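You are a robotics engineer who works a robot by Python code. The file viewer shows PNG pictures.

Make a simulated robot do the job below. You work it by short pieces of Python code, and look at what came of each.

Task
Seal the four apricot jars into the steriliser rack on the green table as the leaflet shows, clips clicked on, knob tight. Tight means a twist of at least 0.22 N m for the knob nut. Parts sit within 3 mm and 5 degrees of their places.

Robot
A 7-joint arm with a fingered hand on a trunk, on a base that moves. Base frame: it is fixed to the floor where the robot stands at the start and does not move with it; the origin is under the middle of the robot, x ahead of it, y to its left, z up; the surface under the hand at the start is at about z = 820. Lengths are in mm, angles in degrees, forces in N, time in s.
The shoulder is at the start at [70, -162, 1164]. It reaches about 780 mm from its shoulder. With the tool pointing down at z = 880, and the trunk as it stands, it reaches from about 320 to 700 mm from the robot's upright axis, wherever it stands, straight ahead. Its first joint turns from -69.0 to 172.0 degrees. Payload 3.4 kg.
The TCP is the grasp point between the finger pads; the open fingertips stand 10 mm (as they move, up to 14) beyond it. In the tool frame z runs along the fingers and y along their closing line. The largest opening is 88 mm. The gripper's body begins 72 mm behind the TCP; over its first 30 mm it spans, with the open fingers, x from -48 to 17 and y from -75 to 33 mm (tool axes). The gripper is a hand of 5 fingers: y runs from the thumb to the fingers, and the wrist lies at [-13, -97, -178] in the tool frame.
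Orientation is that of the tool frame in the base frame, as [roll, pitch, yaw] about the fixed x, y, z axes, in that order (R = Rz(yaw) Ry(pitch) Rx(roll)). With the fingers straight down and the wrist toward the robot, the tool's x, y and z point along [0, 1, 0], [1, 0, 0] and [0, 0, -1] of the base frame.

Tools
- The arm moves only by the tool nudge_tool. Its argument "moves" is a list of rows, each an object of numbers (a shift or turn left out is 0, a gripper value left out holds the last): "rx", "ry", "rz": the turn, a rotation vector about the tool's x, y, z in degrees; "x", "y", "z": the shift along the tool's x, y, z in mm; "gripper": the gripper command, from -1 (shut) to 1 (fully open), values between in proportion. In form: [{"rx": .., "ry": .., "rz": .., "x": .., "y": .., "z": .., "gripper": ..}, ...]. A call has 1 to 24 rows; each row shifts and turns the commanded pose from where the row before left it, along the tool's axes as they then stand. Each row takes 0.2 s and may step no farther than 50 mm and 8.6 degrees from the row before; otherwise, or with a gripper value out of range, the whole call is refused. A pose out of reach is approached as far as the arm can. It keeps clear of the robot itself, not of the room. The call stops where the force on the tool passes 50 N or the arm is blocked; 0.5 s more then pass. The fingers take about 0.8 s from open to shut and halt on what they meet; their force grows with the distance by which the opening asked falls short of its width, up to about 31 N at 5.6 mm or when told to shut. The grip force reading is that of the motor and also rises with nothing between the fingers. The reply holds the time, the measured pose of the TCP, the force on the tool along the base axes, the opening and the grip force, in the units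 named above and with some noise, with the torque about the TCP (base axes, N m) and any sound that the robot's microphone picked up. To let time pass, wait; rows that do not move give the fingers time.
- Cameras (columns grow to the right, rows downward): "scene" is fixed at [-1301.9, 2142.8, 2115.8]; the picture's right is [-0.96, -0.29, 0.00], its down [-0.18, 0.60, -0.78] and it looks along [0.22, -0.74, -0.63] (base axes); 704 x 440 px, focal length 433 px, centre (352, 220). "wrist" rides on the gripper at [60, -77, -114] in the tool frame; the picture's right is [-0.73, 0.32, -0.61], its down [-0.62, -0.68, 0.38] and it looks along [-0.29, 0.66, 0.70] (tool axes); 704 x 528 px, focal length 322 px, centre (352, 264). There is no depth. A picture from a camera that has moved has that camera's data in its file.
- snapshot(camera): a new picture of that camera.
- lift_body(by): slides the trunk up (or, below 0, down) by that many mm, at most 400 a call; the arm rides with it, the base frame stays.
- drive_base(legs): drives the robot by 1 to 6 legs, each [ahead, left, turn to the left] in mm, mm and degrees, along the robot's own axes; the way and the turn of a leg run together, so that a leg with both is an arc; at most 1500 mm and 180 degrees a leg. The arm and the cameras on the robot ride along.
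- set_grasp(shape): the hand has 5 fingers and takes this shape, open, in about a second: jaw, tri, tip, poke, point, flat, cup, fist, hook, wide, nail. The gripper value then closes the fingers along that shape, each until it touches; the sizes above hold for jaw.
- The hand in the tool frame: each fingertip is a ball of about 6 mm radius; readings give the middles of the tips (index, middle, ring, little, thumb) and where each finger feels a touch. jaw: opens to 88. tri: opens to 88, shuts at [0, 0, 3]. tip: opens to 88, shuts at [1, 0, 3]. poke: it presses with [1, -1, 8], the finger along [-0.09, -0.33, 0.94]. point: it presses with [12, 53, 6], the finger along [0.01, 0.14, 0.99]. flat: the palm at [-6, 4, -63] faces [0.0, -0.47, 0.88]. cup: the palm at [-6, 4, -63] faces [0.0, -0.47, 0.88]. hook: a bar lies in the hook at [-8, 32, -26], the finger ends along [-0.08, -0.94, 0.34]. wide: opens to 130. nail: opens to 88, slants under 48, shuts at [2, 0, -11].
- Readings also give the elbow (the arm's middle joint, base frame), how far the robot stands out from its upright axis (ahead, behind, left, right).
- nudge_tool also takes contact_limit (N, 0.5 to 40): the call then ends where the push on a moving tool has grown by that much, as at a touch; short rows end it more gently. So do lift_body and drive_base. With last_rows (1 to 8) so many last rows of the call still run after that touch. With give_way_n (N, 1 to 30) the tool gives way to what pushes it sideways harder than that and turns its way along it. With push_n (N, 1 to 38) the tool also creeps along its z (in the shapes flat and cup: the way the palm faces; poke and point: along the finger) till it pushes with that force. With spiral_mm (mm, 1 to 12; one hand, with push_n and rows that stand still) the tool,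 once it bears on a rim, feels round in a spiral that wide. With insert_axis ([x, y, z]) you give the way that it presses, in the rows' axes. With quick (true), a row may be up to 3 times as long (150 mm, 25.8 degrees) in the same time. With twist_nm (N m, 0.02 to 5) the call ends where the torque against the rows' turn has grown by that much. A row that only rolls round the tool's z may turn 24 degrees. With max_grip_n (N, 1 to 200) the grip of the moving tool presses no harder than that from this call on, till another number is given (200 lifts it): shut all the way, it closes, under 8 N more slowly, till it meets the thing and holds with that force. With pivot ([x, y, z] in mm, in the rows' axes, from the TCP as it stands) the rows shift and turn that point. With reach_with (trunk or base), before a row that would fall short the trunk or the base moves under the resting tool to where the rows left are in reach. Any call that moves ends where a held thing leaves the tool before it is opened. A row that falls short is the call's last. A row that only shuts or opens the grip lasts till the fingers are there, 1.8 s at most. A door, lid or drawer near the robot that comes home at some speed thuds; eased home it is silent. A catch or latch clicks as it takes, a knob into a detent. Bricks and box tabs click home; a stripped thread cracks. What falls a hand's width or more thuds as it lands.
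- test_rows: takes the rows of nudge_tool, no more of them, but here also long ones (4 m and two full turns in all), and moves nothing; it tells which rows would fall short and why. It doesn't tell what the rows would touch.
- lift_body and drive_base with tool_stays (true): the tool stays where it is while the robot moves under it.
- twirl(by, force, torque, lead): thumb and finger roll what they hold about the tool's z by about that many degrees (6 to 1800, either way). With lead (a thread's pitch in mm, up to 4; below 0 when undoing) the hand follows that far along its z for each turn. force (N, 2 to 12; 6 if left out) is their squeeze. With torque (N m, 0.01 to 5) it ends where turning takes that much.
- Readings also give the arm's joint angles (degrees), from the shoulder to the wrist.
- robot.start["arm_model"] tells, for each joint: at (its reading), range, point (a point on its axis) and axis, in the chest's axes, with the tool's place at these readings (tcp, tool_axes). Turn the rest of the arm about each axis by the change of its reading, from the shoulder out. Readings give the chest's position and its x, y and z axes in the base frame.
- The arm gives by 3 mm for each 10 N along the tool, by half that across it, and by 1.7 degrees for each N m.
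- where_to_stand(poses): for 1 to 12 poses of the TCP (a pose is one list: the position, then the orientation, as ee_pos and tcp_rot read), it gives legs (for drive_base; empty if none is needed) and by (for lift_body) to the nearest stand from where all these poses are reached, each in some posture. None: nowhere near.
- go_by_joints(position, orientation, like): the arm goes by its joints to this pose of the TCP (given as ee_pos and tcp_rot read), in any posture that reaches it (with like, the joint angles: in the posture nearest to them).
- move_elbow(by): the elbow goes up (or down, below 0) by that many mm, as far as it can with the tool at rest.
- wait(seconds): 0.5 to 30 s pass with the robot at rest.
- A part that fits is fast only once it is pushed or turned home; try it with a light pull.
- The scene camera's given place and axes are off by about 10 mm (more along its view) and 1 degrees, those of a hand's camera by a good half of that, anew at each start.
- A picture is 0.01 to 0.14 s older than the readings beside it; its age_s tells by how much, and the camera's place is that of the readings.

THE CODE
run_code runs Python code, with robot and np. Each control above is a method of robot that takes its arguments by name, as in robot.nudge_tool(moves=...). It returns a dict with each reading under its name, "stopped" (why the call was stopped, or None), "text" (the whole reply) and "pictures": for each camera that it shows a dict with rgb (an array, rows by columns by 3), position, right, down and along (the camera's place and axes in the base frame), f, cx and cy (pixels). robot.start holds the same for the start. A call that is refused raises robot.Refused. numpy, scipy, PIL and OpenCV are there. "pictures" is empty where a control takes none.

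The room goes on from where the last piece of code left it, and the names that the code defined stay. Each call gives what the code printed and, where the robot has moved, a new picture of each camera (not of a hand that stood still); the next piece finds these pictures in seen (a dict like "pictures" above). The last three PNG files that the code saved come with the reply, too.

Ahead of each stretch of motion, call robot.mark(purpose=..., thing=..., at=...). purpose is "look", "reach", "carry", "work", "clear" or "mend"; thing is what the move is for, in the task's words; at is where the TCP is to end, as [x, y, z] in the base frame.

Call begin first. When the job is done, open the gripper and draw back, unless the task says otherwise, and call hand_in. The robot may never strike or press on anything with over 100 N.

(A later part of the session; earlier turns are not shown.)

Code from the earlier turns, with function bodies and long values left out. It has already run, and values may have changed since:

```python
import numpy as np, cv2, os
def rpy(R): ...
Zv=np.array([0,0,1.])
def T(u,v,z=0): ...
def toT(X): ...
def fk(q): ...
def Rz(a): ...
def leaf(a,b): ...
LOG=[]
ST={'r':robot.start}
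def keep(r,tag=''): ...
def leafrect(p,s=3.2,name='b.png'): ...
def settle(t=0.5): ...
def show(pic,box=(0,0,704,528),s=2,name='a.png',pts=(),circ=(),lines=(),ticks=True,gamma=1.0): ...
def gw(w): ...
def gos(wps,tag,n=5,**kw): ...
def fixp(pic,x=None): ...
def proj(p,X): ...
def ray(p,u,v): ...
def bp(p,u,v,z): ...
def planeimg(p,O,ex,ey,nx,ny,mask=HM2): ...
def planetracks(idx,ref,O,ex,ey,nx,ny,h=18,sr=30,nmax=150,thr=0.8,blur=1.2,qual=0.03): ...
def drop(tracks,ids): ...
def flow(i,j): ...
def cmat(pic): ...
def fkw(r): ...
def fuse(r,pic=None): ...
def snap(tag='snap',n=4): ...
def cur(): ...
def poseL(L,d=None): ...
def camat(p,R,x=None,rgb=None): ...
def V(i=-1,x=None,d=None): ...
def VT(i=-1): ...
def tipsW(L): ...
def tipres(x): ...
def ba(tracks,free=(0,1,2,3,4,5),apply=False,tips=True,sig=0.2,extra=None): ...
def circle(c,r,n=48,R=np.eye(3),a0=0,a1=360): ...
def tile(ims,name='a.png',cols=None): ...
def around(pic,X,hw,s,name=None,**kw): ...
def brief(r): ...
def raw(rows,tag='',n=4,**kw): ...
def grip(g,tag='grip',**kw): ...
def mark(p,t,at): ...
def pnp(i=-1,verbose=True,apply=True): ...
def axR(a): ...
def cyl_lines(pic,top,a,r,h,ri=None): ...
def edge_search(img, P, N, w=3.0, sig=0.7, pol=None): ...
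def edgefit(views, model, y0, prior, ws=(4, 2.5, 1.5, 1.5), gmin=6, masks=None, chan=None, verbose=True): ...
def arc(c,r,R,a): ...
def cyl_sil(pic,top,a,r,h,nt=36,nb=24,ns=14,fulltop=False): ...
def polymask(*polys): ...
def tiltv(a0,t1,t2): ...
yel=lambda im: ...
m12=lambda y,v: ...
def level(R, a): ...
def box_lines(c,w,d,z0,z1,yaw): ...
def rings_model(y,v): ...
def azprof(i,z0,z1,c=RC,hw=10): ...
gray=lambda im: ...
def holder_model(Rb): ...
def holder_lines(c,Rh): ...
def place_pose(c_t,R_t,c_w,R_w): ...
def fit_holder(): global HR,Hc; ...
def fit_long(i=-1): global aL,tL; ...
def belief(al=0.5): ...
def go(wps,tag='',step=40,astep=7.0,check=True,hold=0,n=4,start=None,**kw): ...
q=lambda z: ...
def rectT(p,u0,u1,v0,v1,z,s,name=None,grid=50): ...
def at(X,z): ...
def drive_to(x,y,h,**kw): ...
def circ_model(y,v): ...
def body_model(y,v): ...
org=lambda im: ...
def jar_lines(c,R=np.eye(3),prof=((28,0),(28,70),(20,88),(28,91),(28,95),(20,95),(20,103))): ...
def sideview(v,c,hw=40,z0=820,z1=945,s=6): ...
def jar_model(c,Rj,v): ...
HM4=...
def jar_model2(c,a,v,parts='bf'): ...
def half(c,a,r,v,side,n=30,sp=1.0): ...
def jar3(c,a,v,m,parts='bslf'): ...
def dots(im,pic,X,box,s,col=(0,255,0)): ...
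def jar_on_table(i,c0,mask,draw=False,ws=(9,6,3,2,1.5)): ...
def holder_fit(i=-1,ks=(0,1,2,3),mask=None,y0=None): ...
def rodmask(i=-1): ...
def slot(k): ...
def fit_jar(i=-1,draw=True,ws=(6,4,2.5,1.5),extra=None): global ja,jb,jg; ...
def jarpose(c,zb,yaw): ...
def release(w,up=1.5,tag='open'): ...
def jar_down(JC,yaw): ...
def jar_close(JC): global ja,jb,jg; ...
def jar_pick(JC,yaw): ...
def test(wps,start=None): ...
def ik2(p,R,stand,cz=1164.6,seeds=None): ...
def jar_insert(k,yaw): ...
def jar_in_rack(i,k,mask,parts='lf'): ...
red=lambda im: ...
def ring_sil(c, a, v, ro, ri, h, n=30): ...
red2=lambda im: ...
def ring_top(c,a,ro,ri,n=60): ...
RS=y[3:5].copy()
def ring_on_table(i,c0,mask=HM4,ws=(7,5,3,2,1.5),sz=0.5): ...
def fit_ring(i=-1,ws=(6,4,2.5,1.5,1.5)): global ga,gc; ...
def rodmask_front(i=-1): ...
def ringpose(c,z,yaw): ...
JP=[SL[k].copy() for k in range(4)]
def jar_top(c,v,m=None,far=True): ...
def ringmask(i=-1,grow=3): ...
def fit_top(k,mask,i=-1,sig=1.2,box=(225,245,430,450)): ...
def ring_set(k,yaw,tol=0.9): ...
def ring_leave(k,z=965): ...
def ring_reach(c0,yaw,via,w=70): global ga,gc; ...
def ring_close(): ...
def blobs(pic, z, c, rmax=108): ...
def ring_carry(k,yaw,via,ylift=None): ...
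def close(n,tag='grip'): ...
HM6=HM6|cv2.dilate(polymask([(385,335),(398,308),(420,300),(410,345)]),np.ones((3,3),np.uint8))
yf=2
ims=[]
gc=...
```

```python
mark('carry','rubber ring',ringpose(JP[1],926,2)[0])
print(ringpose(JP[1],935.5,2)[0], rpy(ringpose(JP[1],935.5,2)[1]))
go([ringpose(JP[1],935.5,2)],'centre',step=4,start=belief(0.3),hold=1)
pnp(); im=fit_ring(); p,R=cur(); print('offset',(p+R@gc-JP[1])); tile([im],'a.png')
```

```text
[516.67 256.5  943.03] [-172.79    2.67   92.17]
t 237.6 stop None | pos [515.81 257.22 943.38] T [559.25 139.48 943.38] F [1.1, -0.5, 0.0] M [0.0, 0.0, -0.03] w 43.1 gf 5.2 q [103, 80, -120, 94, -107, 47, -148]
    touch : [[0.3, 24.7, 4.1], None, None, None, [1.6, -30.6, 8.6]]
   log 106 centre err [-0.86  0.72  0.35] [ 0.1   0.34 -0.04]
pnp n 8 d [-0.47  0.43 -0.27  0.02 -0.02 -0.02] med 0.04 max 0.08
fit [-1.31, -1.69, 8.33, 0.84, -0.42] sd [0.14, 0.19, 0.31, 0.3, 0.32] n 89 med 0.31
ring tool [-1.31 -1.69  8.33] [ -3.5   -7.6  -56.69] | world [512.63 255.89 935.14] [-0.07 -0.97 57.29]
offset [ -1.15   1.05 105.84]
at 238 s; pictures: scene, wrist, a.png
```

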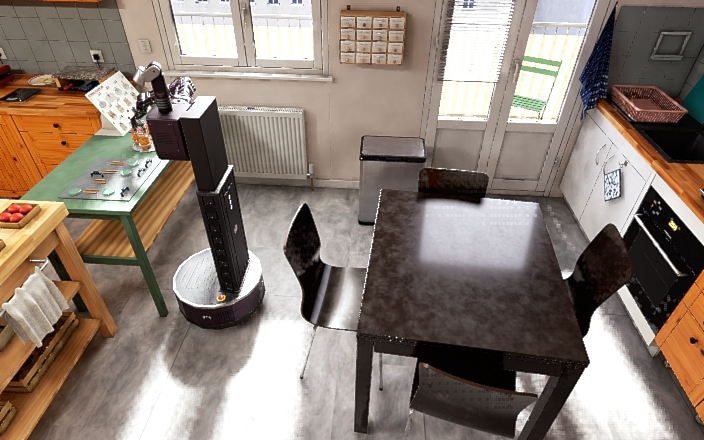

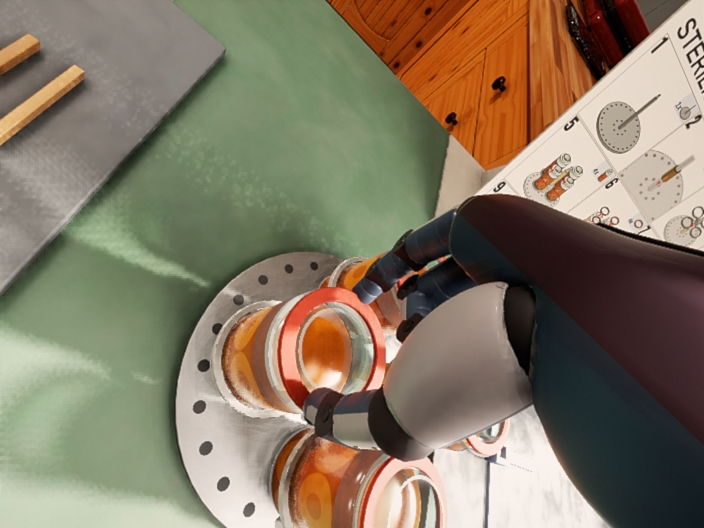

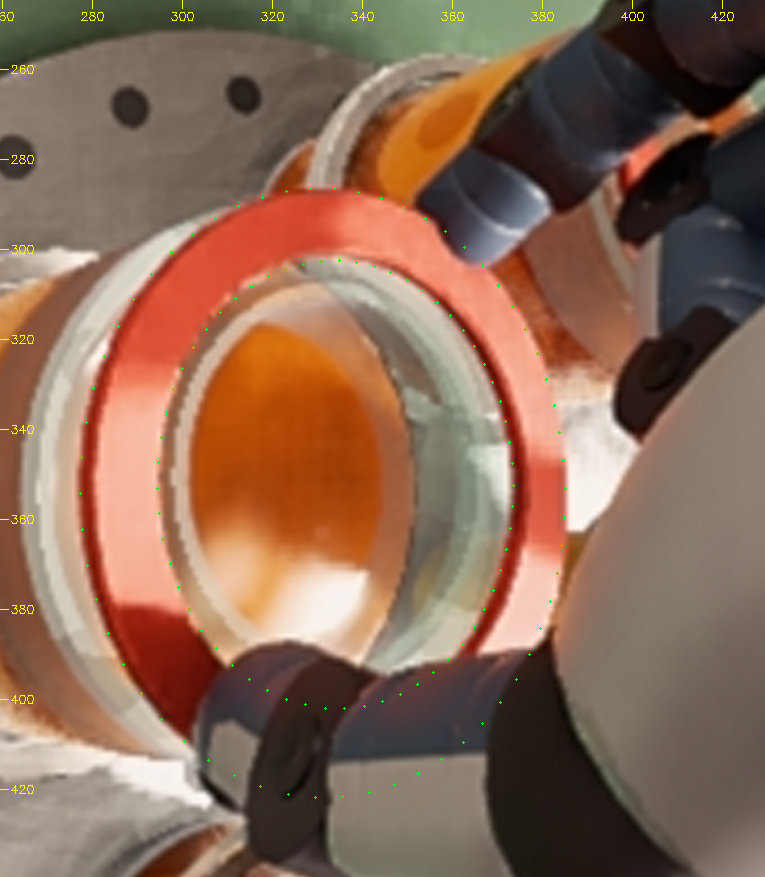

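```python
k=1; yaw=2
r=go([ringpose(JP[k],933,yaw),(*ringpose(JP[k],926,yaw),None,1.7)],'ring down',step=3,contact_limit=2,hold=2,start=belief(0.1))
pnp(); im=fit_ring(); p,R=cur(); print('offset',(p+R@gc-JP[k])); tile([im],'a.png')
```

```text
t 239.4 stop None | pos [517.75 256.71 933.93] T [561.04 138.56 933.93] F [2.0, 0.0, 1.2] M [-0.04, -0.04, 0.01] w 42.6 gf 5.0 q [102, 79, -121, 93, -109, 46, -146]
    mean force : [0.78, -0.12, 1.06]
    touch : [[-1.1, 25.2, 4.3], None, None, None, [1.2, -31.1, 8.9]]
   log 107 ring down err [ 1.26 -0.03 -0.01] [ 0.05 -0.39 -0.05]
pnp n 8 d [-0.88 -0.51 -0.01  0.01 -0.01 -0.03] med 0.06 max 0.09
fit [-1.26, -1.69, 8.28, -6.84, -2.03] sd [0.14, 0.2, 0.34, 0.39, 0.41] n 84 med 0.31
ring tool [-1.26 -1.69  8.28] [  3.31  -9.53 -56.4 ] | world [514.22 254.35 926.01] [-2.6   6.67 56.85]
offset [ 0.44 -0.49 96.71]
at 239 s; pictures: scene, wrist, a.png
```

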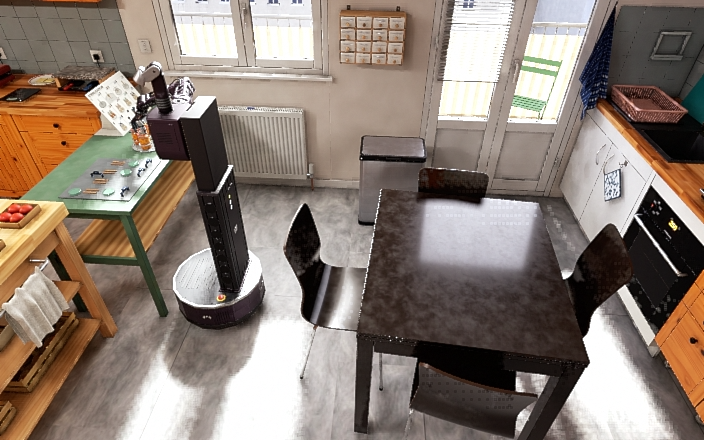

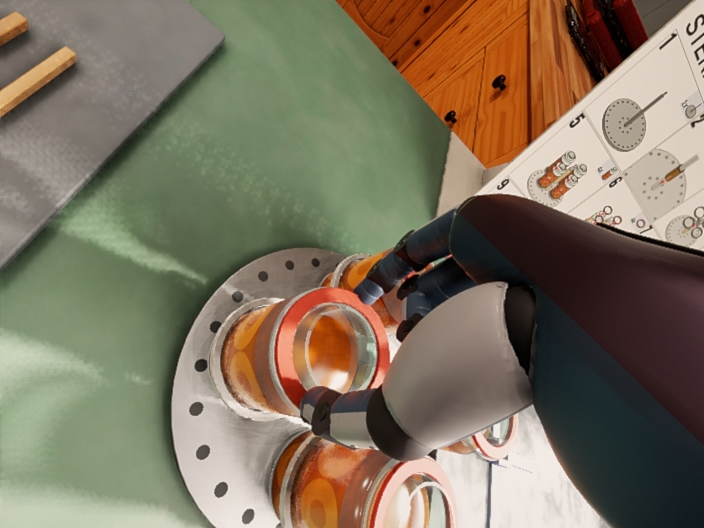

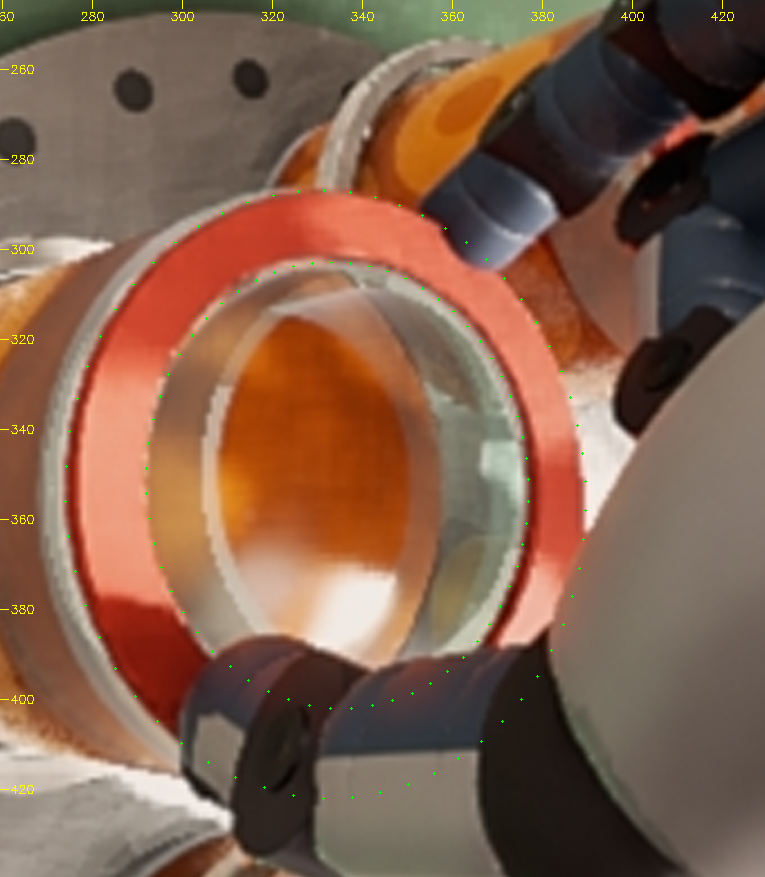

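```python
idx=[i for i,l in enumerate(LOG) if l['tag']=='ring down']; print(idx)
box=(260,265,410,430)
ims=[show(V(i),box,4.2,None) for i in idx[-3:]]
tile(ims,'a.png')
v=V(); box=(260,265,410,430)
im=show(v,box,6,None)
an=np.linspace(0,2*np.pi,90,endpoint=False)
c=lambda z,r:np.c_[JP[1][0]+r*np.cos(an),JP[1][1]+r*np.sin(an),np.full(90,z)]
im=dots(im,v,np.vstack([c(931,20),c(926.5,28.4),c(926.5,21)]),box,6)
tile([im,show(v,box,6,None)],'b.png')
```

```text
[80, 88, 97, 107]
at 239 s; pictures: a.png, b.png
```

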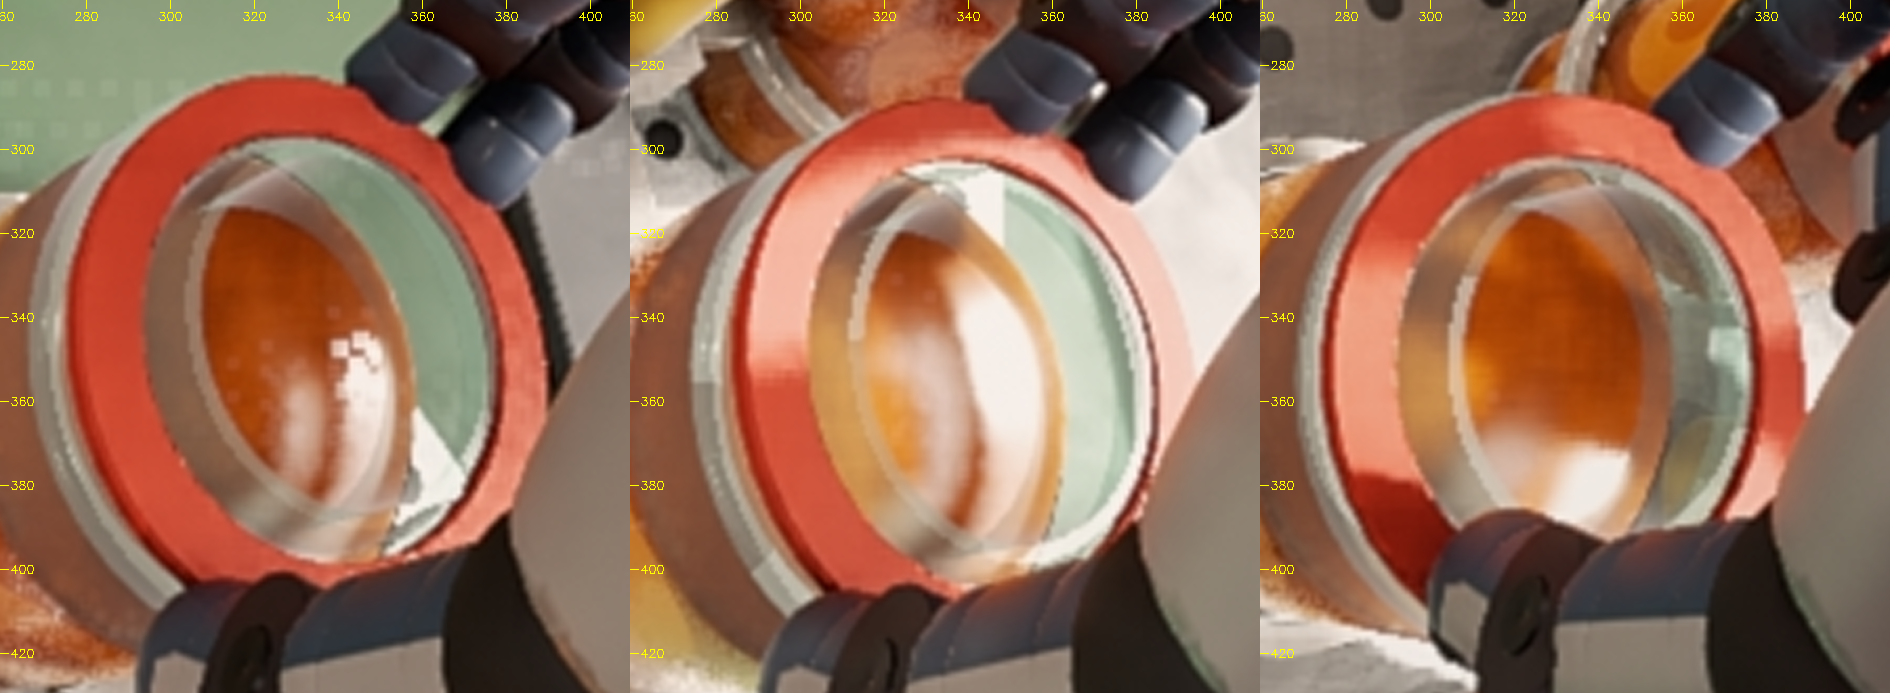

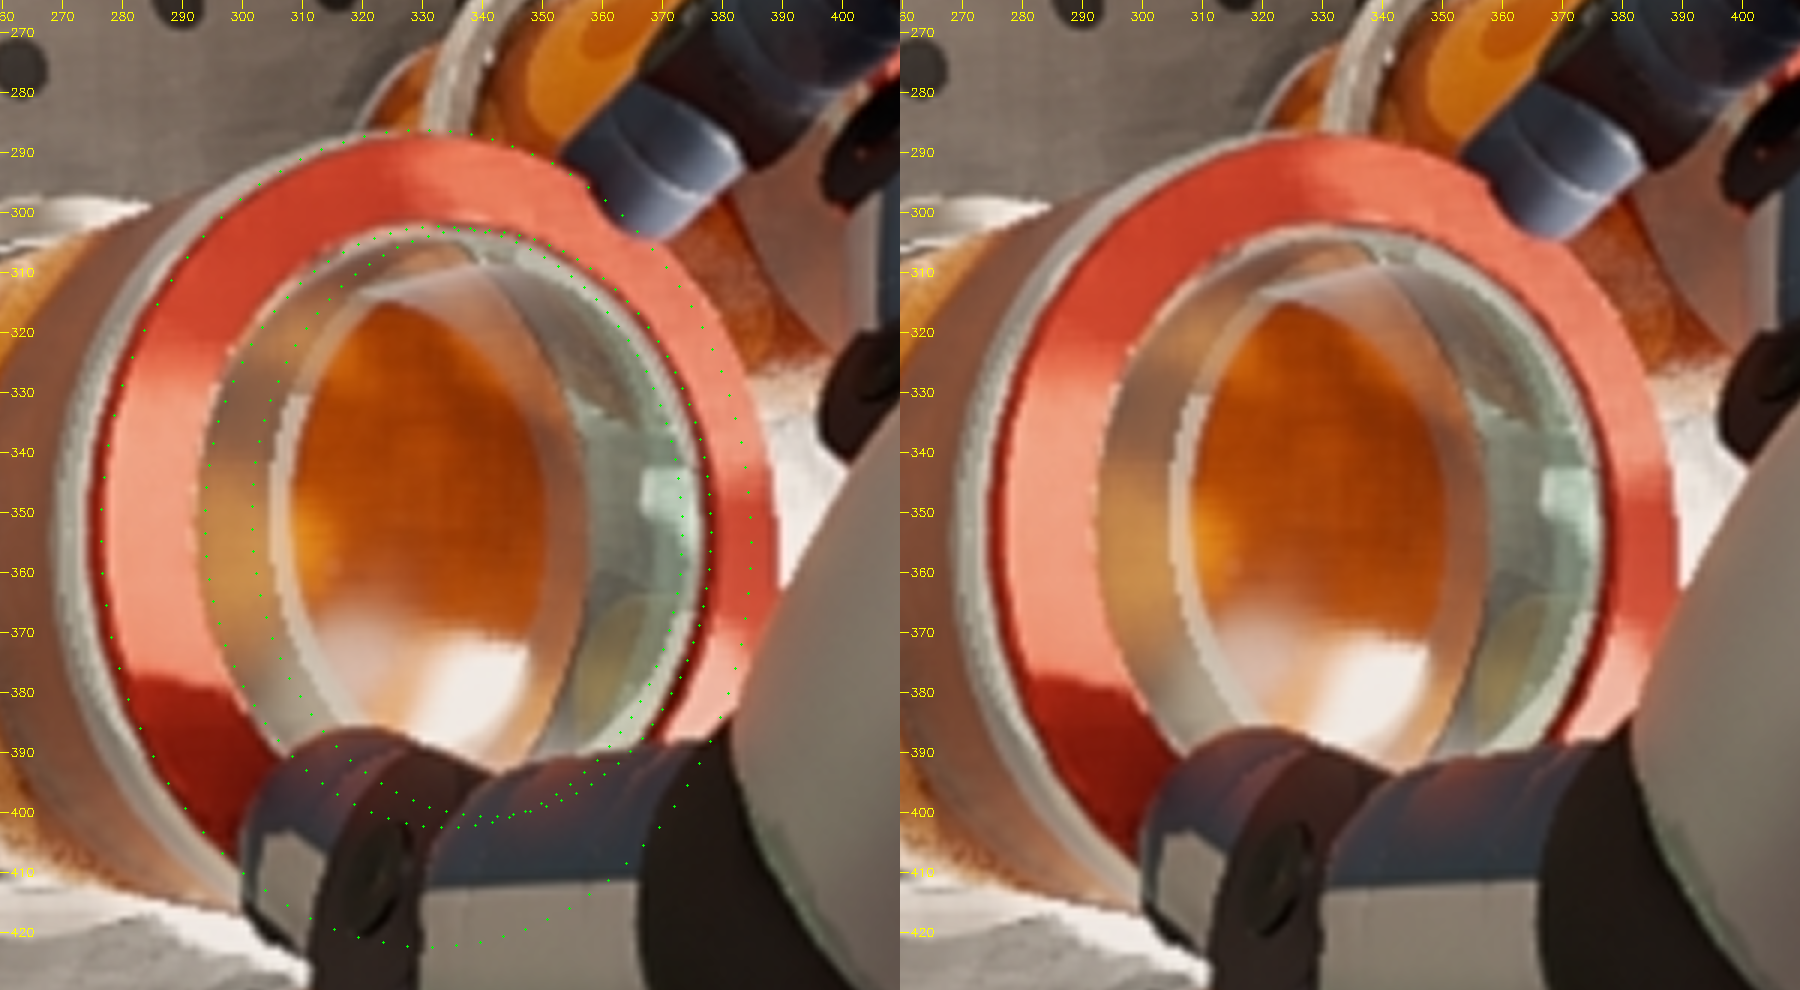

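```python
im=ring_leave(1); tile([im,show(V(),(225,265,400,450),4.5,None)],'a.png')
```

```text
t 240.8 stop None | pos [517.7  256.71 933.58] T [560.99 138.58 933.58] F [0.1, -0.6, -0.1] M [0.0, -0.02, 0.01] w 69.1 gf 0.1 q [102, 79, -121, 93, -109, 46, -146]
    mean force : [0.47, -0.24, 0.41]
   log 108 open
t 241.9 stop None | pos [515.77 256.73 965.2 ] T [559.11 139.01 965.2 ] F [0.0, -1.3, -0.3] M [-0.03, -0.02, 0.03] w 69.1 gf 0.0 q [105, 81, -118, 95, -108, 52, -149]
   log 109 up err [-1.93  0.02  0.2 ] [ 0.04 -0.02 -0.02]
pnp n 9 d [-0.26 -0.25 -0.21  0.01 -0.   -0.02] med 0.04 max 0.13
fit [512.81, 254.66, 926.12, -0.63, -0.26] sd [0.1, 0.14, 0.32, 0.36, 0.44] n 99 med 0.35
ring on jar [-0.97 -0.18 96.82] [-0.63 -0.26]
at 242 s; pictures: scene, wrist, a.png
```

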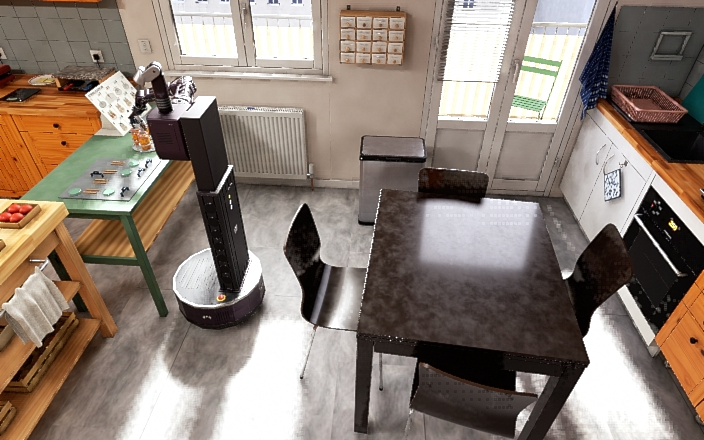

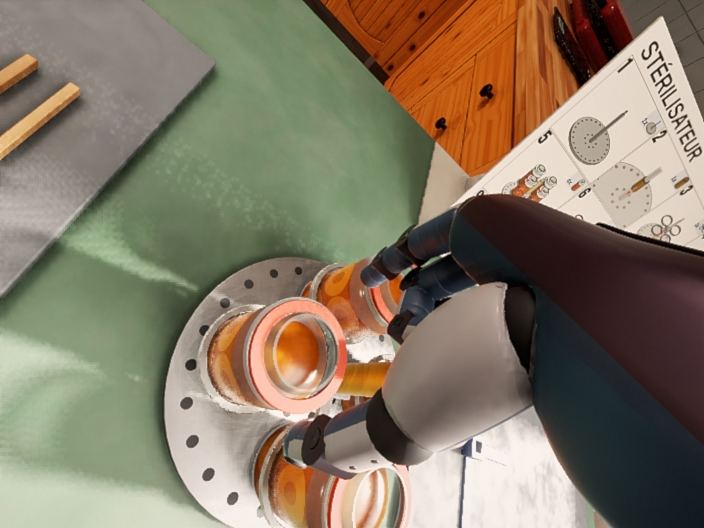

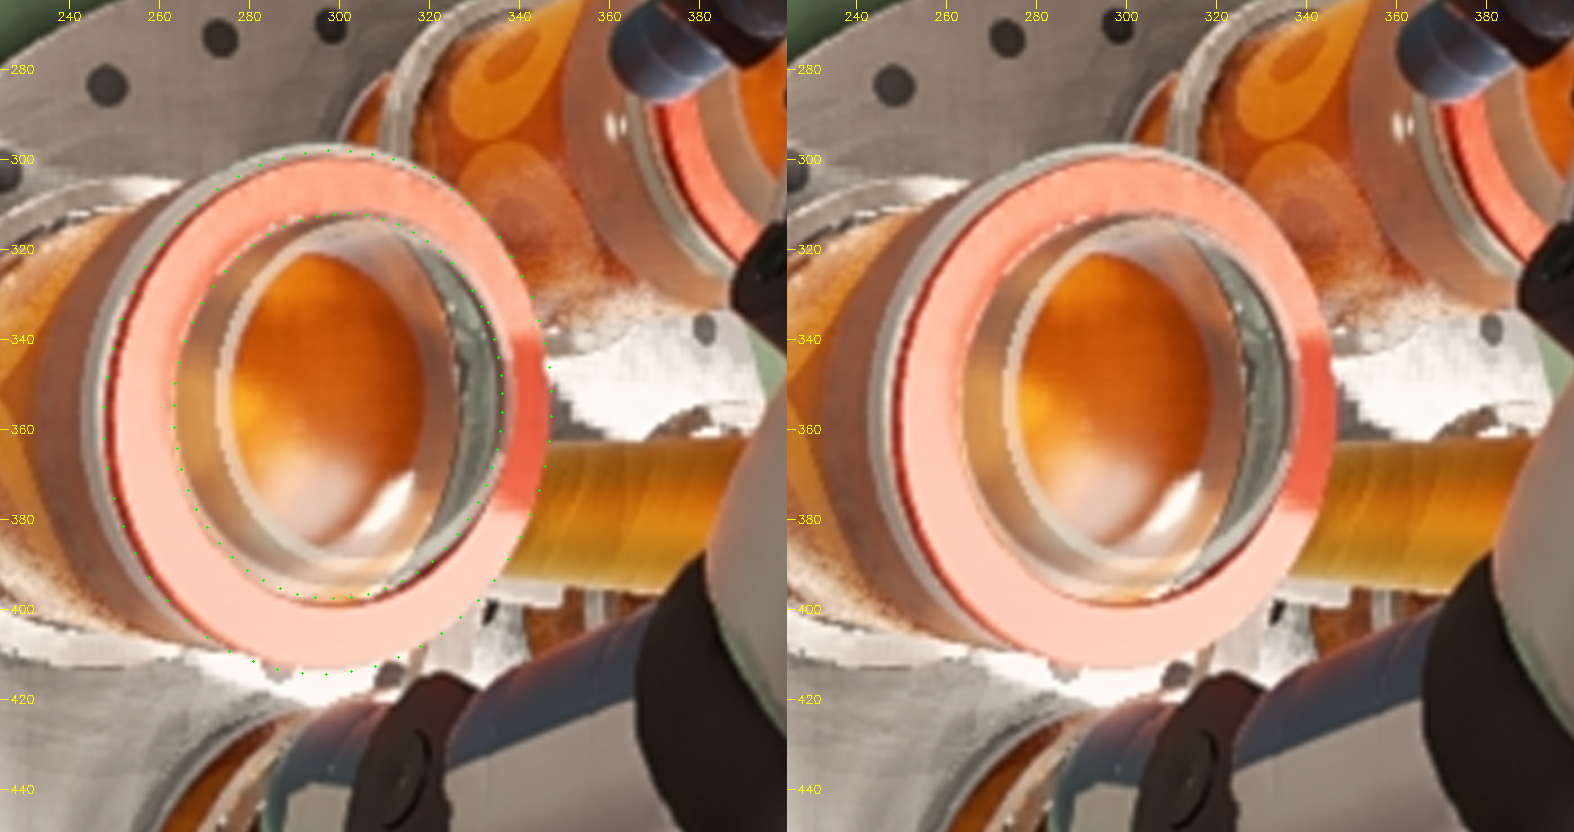

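```python
print([(i,l['tag'],np.round(toT(l['pe'])).astype(int).tolist()) for i,l in enumerate(LOG)])
```

```text
[(0, 'start', [393, 46, 1153]), (1, 'afterdrive', [425, 83, 1152]), (2, 'leaf', [558, -402, 1073]), (3, 'leaf2', [557, -400, 1074]), (4, 'tri', [557, -400, 1074]), (5, 'ap1', [615, -347, 985]), (6, 'ap2', [679, -333, 905]), (7, 'at sleeve', [705, -337, 847]), (8, 'over sleeve', [664, -420, 892]), (9, 'at sleeve', [666, -418, 848]), (10, 'grip', [667, -418, 848]), (11, 'to rod', [557, -19, 1035]), (12, 'by rod', [562, 54, 1024]), (13, 'over rod', [563, 77, 1007]), (14, 'thread', [565, 77, 962]), (15, 'slide', [565, 77, 900]), (16, 'seat', [564, 77, 848]), (17, 'open', [564, 77, 847]), (18, 'out', [581, 30, 902]), (19, 'to holder', [540, -280, 976]), (20, 'over hub', [527, -341, 889]), (21, 'tip', [527, -341, 890]), (22, 'at hub', [539, -341, 844]), (23, 'grip hub', [539, -339, 844]), (24, 'holder over rod', [565, 76, 1003]), (25, 'on stud', [564, 74, 986]), (26, 'on square', [566, 74, 962]), (27, 'seat holder', [564, 76, 874]), (28, 'open', [564, 76, 874]), (29, 'out', [569, 23, 946]), (30, 'tri', [569, 23, 1026]), (31, 'over long', [420, -79, 946]), (32, 'at long', [419, -78, 900]), (33, 'grip long', [420, -78, 899]), (34, 'long by rod', [557, 56, 1061]), (35, 'long over rod', [563, 75, 1054]), (36, 'thread long', [565, 76, 1004]), (37, 'seat long', [565, 76, 945]), (38, 'open', [565, 75, 944]), (39, 'up', [505, -26, 1063]), (40, 'drive', [525, 506, 1065]), (41, 'lowered', [525, 504, 984]), (42, 'at jar', [528, 510, 902]), (43, 'grip jar', [527, 511, 902]), (44, 'lift jar', [526, 510, 962]), (45, 'jar over ring', [564, 14, 951]), (46, 'jar into ring', [564, 12, 928]), (47, 'jar down', [565, 13, 901]), (48, 'open', [566, 13, 901]), (49, 'up', [566, 13, 1006]),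 (50, 'over jar', [728, 328, 965]), (51, 'at jar', [731, 329, 903]), (52, 'grip jar', [731, 329, 903]), (53, 'jar over ring', [623, 84, 948]), (54, 'jar down', [624, 84, 903]), (55, 'open', [624, 84, 903]), (56, 'up', [625, 85, 953]), (57, 'over jar', [730, 422, 958]), (58, 'at jar', [731, 424, 905]), (59, 'grip jar', [730, 424, 904]), (60, 'lifted', [730, 424, 954]), (61, 'jar over ring', [499, 71, 951]), (62, 'jar down', [501, 71, 905]), (63, 'ease', [500, 69, 905]), (64, 'open', [501, 69, 904]), (65, 'up', [501, 69, 954]), (66, 'over jar', [727, 517, 961]), (67, 'at jar', [732, 516, 903]), (68, 'grip jar', [732, 516, 902]), (69, 'jar over ring', [553, 140, 945]), (70, 'centre', [557, 137, 941]), (71, 'jar down', [557, 136, 902]), (72, 'open', [557, 136, 903]), (73, 'up', [555, 135, 961]), (74, 'drive', [550, 235, 961]), (75, 'over ring', [639, 329, 872]), (76, 'at ring', [641, 330, 841]), (77, 'grip ring', [641, 330, 841]), (78, 'ring over jar', [573, 18, 945]), (79, 'centre', [569, 17, 940]), (80, 'ring down', [571, 17, 930]), (81, 'open', [572, 17, 930]), (82, 'up', [571, 17, 965]), (83, 'over ring', [637, 421, 868]), (84, 'at ring', [635, 422, 840]), (85, 'grip ring', [635, 422, 840]), (86, 'ring over jar', [624, 80, 945]), (87, 'centre', [625, 80, 939]), (88, 'ring down', [625, 81, 931]), (89, 'open', [625, 81, 930]), (90, 'up', [624, 80, 965]), (91, 'over ring', [643, 612, 869]), (92, 'at ring', [644, 612, 840]), (93, 'grip ring', [644, 612, 840]), (94, 'grip more', [644, 612, 840]), (95, 'ring over jar', [506, 66, 941]), (96, 'centre', [507, 68, 937]), (97, 'ring down', [506, 69, 931]), (98, 'open', [506, 69, 930]), (99, 'up', [505, 68, 966]), (100, 'over ring', [638, 517, 894]), (101, 'tip', [638, 517, 894]), (102, 'over ring', [637, 519, 866]), (103, 'at ring',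 [637, 517, 841]), (104, 'grip ring', [637, 517, 842]), (105, 'ring over jar', [555, 139, 943]), (106, 'centre', [559, 139, 943]), (107, 'ring down', [561, 139, 934]), (108, 'open', [561, 139, 934]), (109, 'up', [559, 139, 965])]
at 242 s; pictures: none, as the robot has not moved
```

```python
from PIL import Image
Image.fromarray(LOG[3]['pic']['rgb']).resize((1760,1320),Image.BICUBIC).save('a.png')
ims=[Image.fromarray(LOG[i]['pic']['rgb']) for i in (74,75,83,91)]
W=Image.new('RGB',(1408,1056))
for j,im in enumerate(ims): W.paste(im,((j%2)*704,(j//2)*528))
W.save('b.png')
```

```text
at 242 s; pictures: a.png, b.png
```

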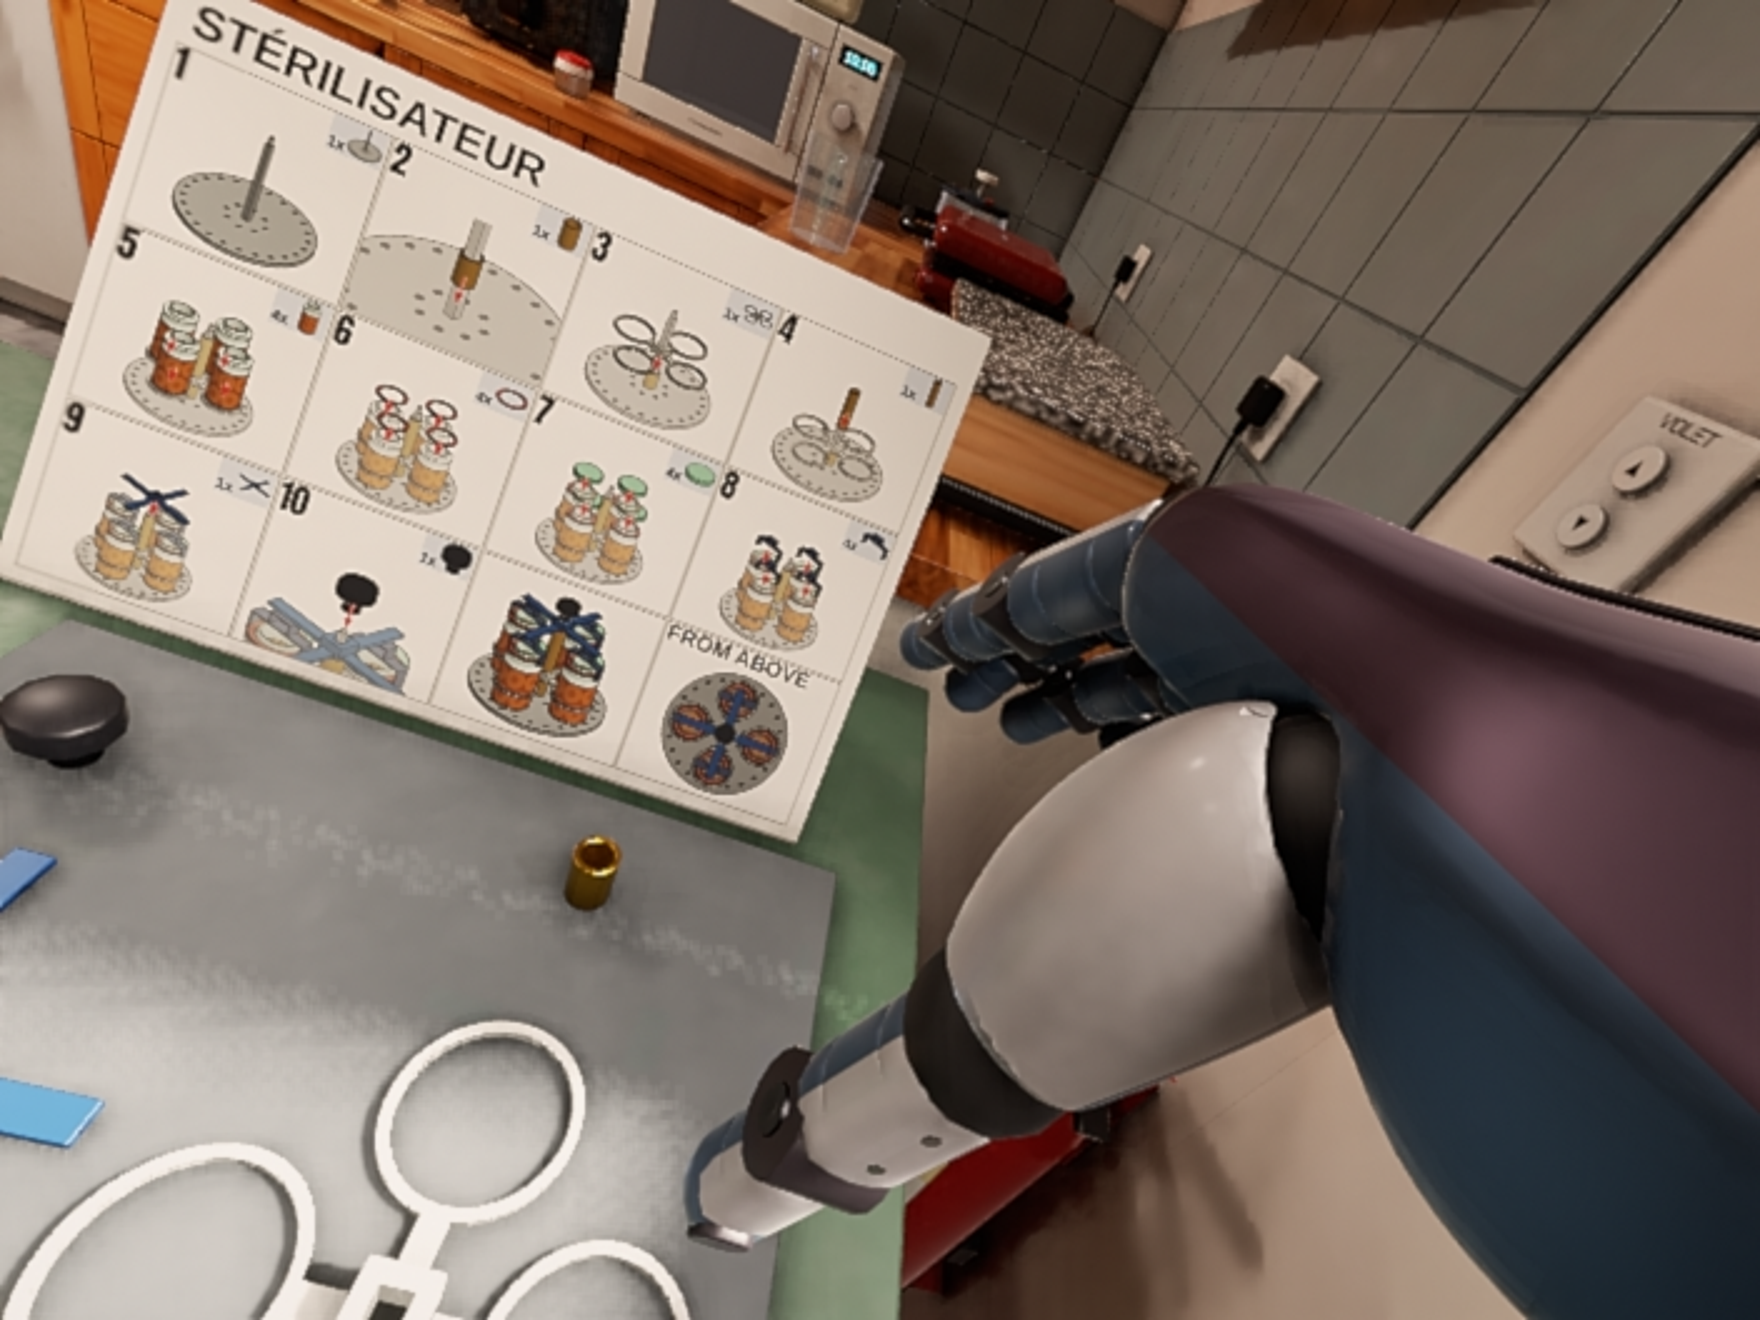

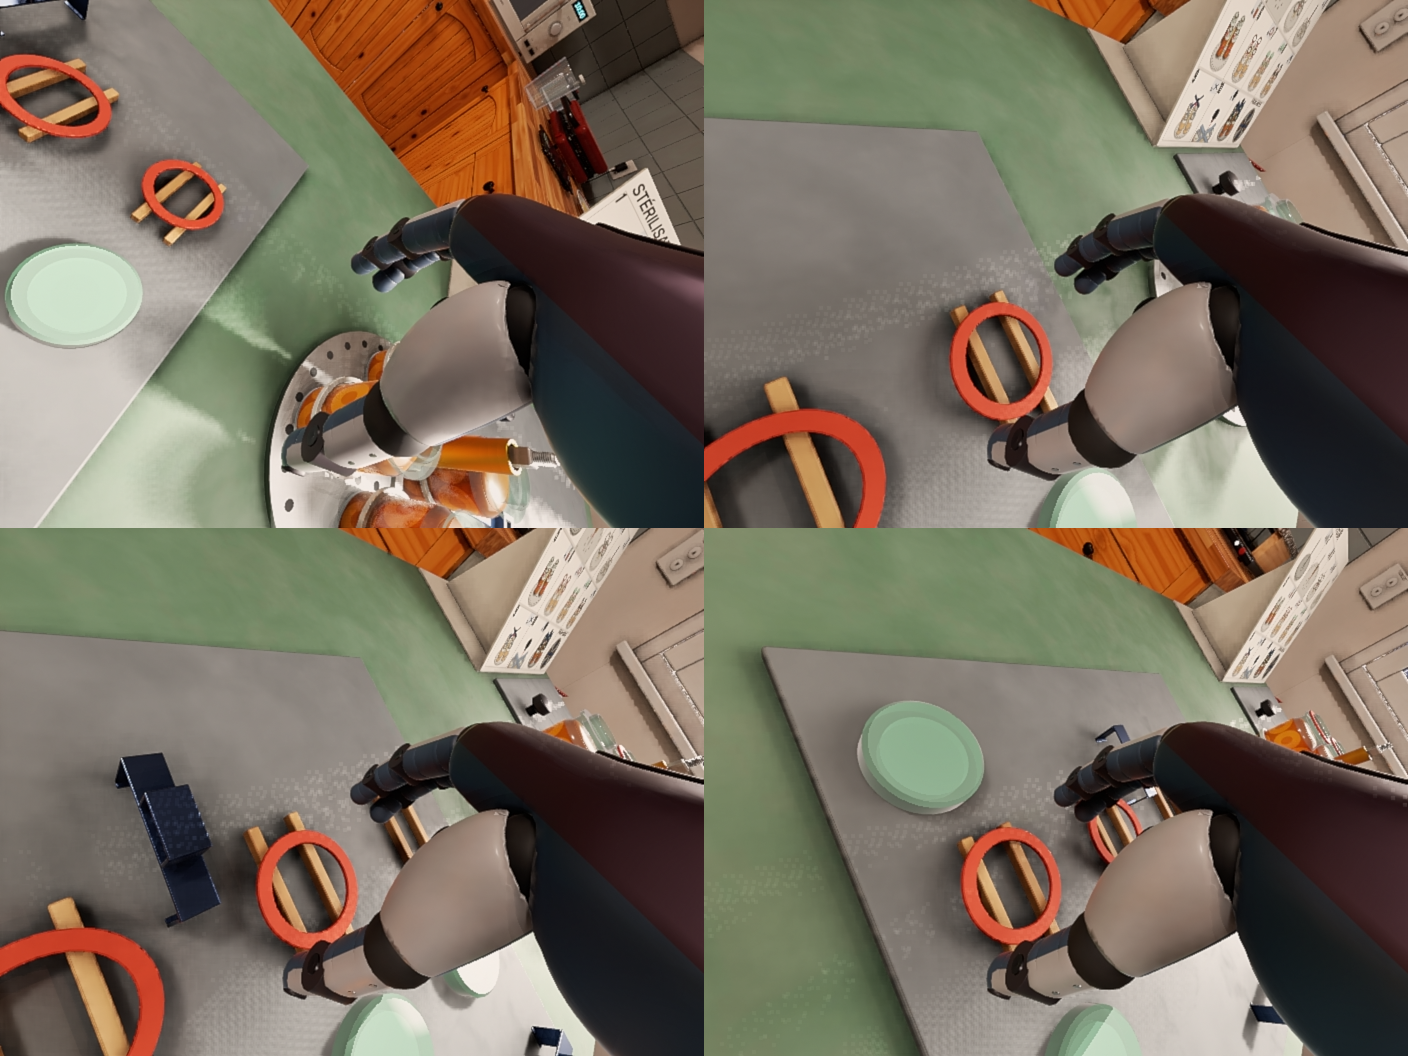

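```python
LID0=[T(547,328,835),T(547,422,835),T(547,611,835),T(720,618,835)]
for j,c in enumerate(LID0):
    o=[]
    for i in range(39,len(LOG)):
        v=V(i); d=(c-v['position'])@v['along']
        if d>30:
            q=proj(v,c)
            if 30<q[0]<680 and 30<q[1]<500 and not HM4[int(q[1]),int(q[0])]: o.append((i,int(q[0]),int(q[1]),int(d)))
    print(j,o)
tile([around(V(74),LID0[0],85,5),around(V(91),LID0[3],85,5),around(V(92),LID0[3],85,5),around(V(40),LID0[2],85,5)],'a.png',2)
```

```text
0 [(41, 389, 487, 289), (44, 385, 488, 283), (74, 85, 292, 181)]
1 [(40, 275, 427, 326), (100, 439, 448, 223), (101, 439, 447, 224)]
2 [(40, 125, 298, 288), (41, 137, 262, 233), (42, 162, 218, 174), (43, 160, 201, 167), (44, 133, 240, 207)]
3 [(40, 244, 204, 407), (41, 272, 165, 352), (42, 311, 118, 293), (43, 315, 108, 286), (44, 278, 145, 326), (66, 102, 254, 191), (67, 114, 218, 150), (68, 114, 216, 149), (91, 234, 219, 163), (92, 258, 190, 143), (93, 258, 191, 143), (94, 258, 191, 143), (102, 238, 134, 184), (103, 253, 100, 166), (104, 252, 100, 166)]
at 242 s; pictures: a.png
```

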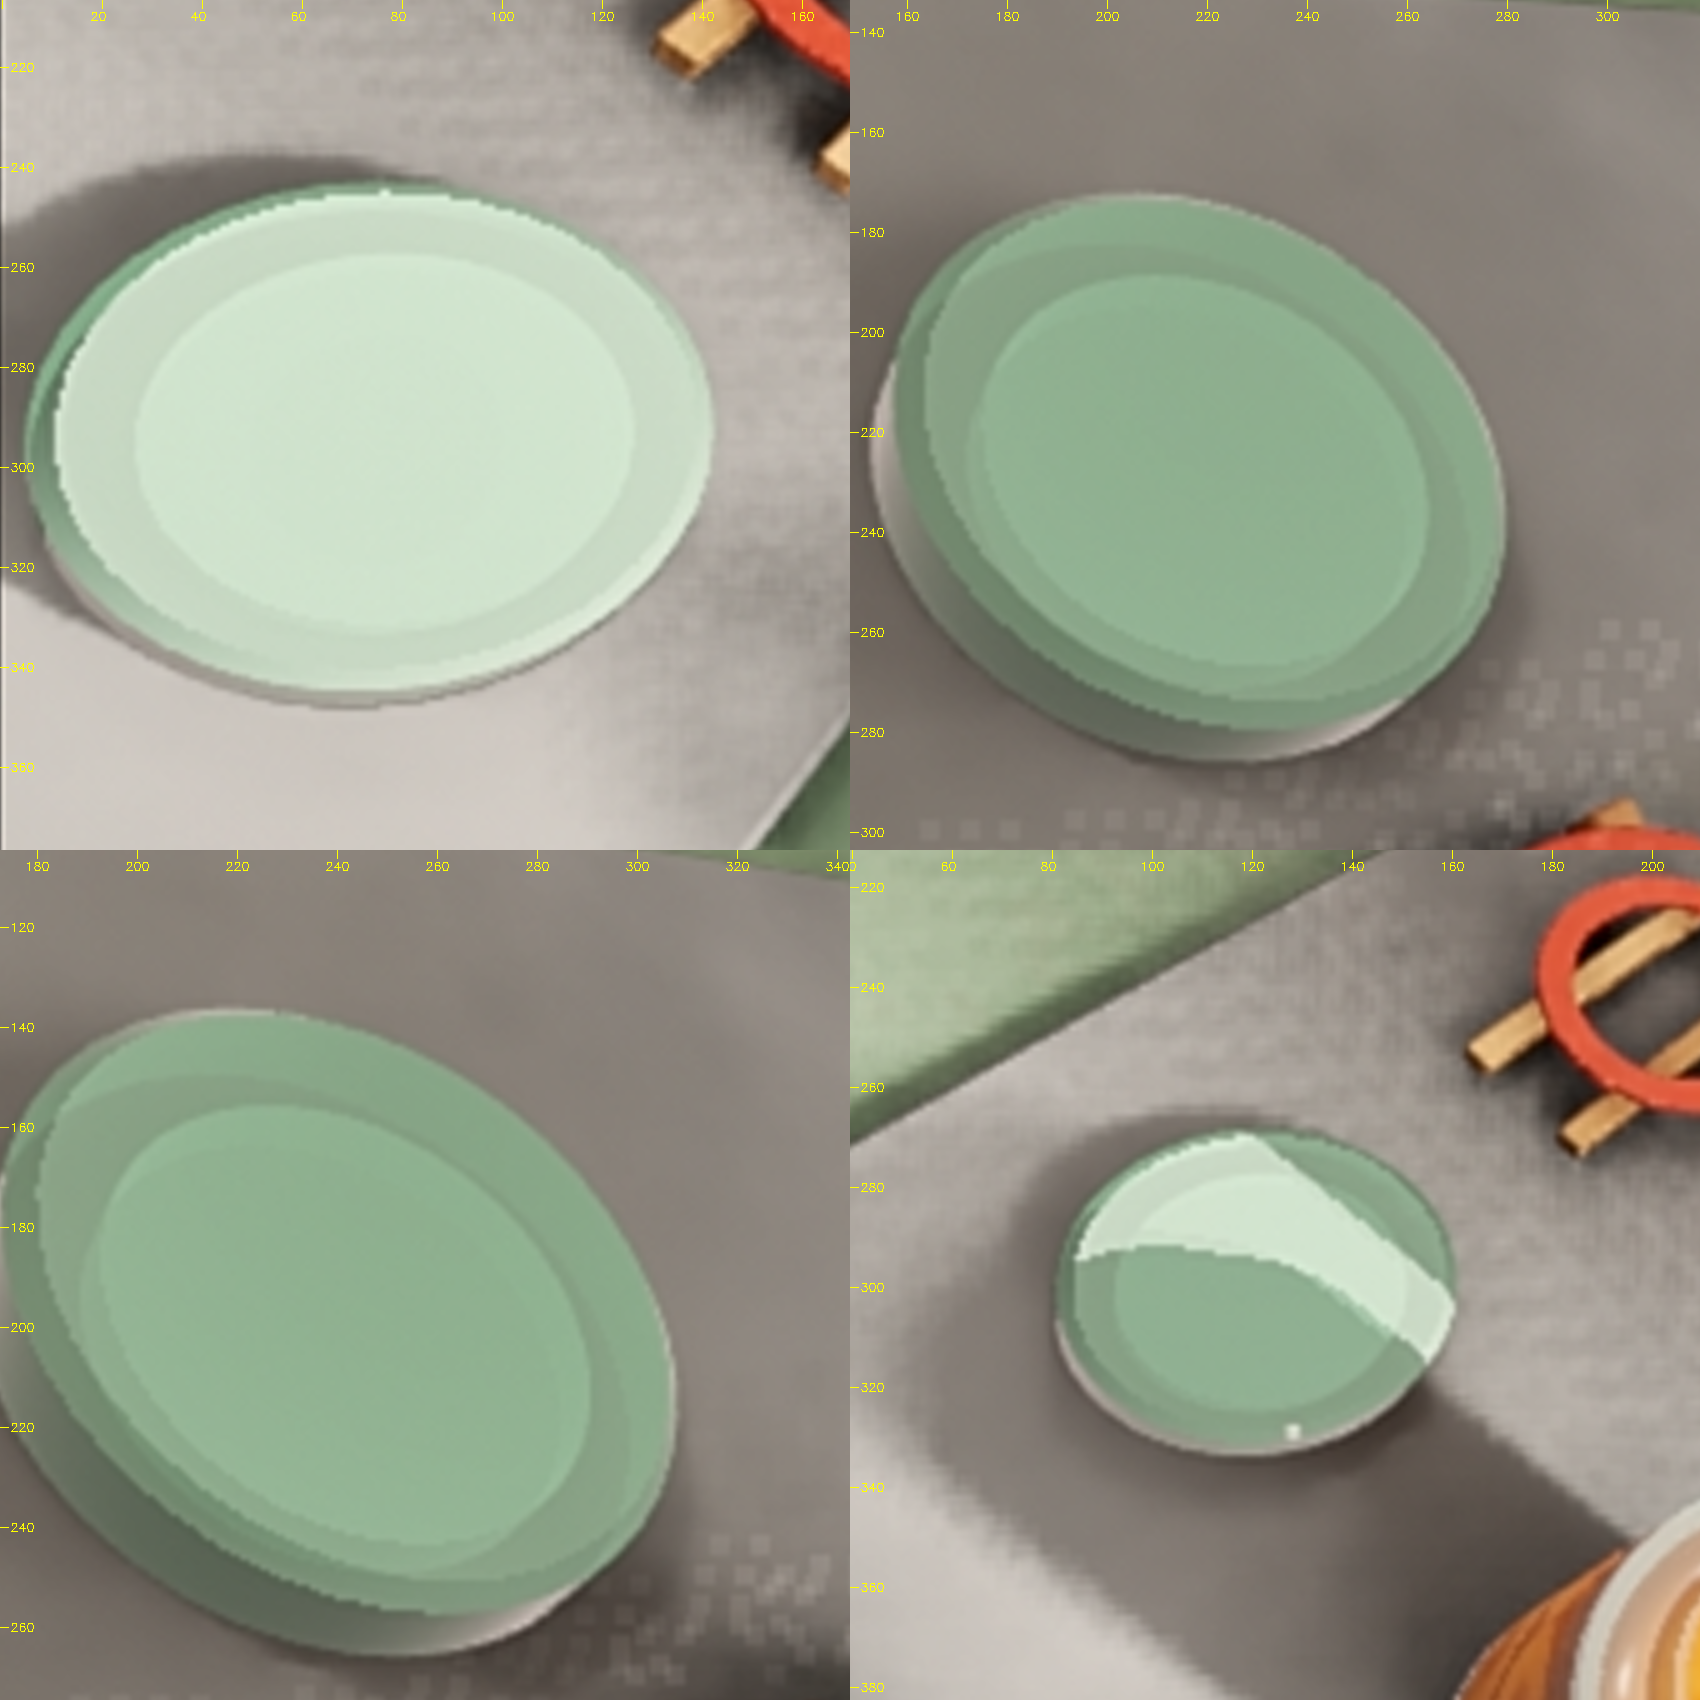

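```python
green=lambda im:np.stack([(im[...,1]-0.5*im[...,0]-0.5*im[...,2])*2.0,0.5*im[...,1]],-1)
def lid_model(c,a,r,h,t,v,rb=None,parts='tmb'):
    # c: centre of the top face
    o=[]
    if 't' in parts: o.append(arc(c,r,axR(a),np.linspace(0,2*np.pi,60,endpoint=False)))
    if 'm' in parts: o.append(half(c-a*t,a,r,v,'near',24,0.8))
    if 'b' in parts: o.append(half(c-a*h,a,rb or r,v,'near',24,0.8))
    return np.vstack([x[0] for x in o]),np.vstack([x[1] for x in o])
ids=[67,91,92,103,66]
vs=[V(i) for i in ids]
c0=bp(V(92),238,204,840); print(toT(c0))
y=edgefit(vs,lambda y,v:lid_model(y[:3],Zv,y[3],y[4],y[5],v,y[6]),[*c0,28,11,4,28],[3,3,3,3,3,2,3],ws=(6,4,3,2,1.5),gmin=3,chan=green,masks=[HM4]*5)
print(toT(y[:3]))
ims=[]
for i in ids[:4]:
    v=V(i); u_,v_=proj(v,y[:3]); box=(int(u_-85),int(v_-85),int(u_-85)+170,int(v_-85)+170)
    ims.append(dots(show(v,box,5,None),v,lid_model(y[:3],Zv,y[3],y[4],y[5],v,y[6])[0],box,5,(255,0,0)))
tile(ims,'a.png',2)
```

```text
[712.19 633.57 840.  ]
fit [559.56, 774.29, 836.69, 29.14, 5.38, 2.02, 32.07] sd [0.08, 0.07, 0.1, 0.06, 0.33, 0.17, 0.14] n 123 med 0.78
[713.88 634.83 836.69]
at 242 s; pictures: a.png
```

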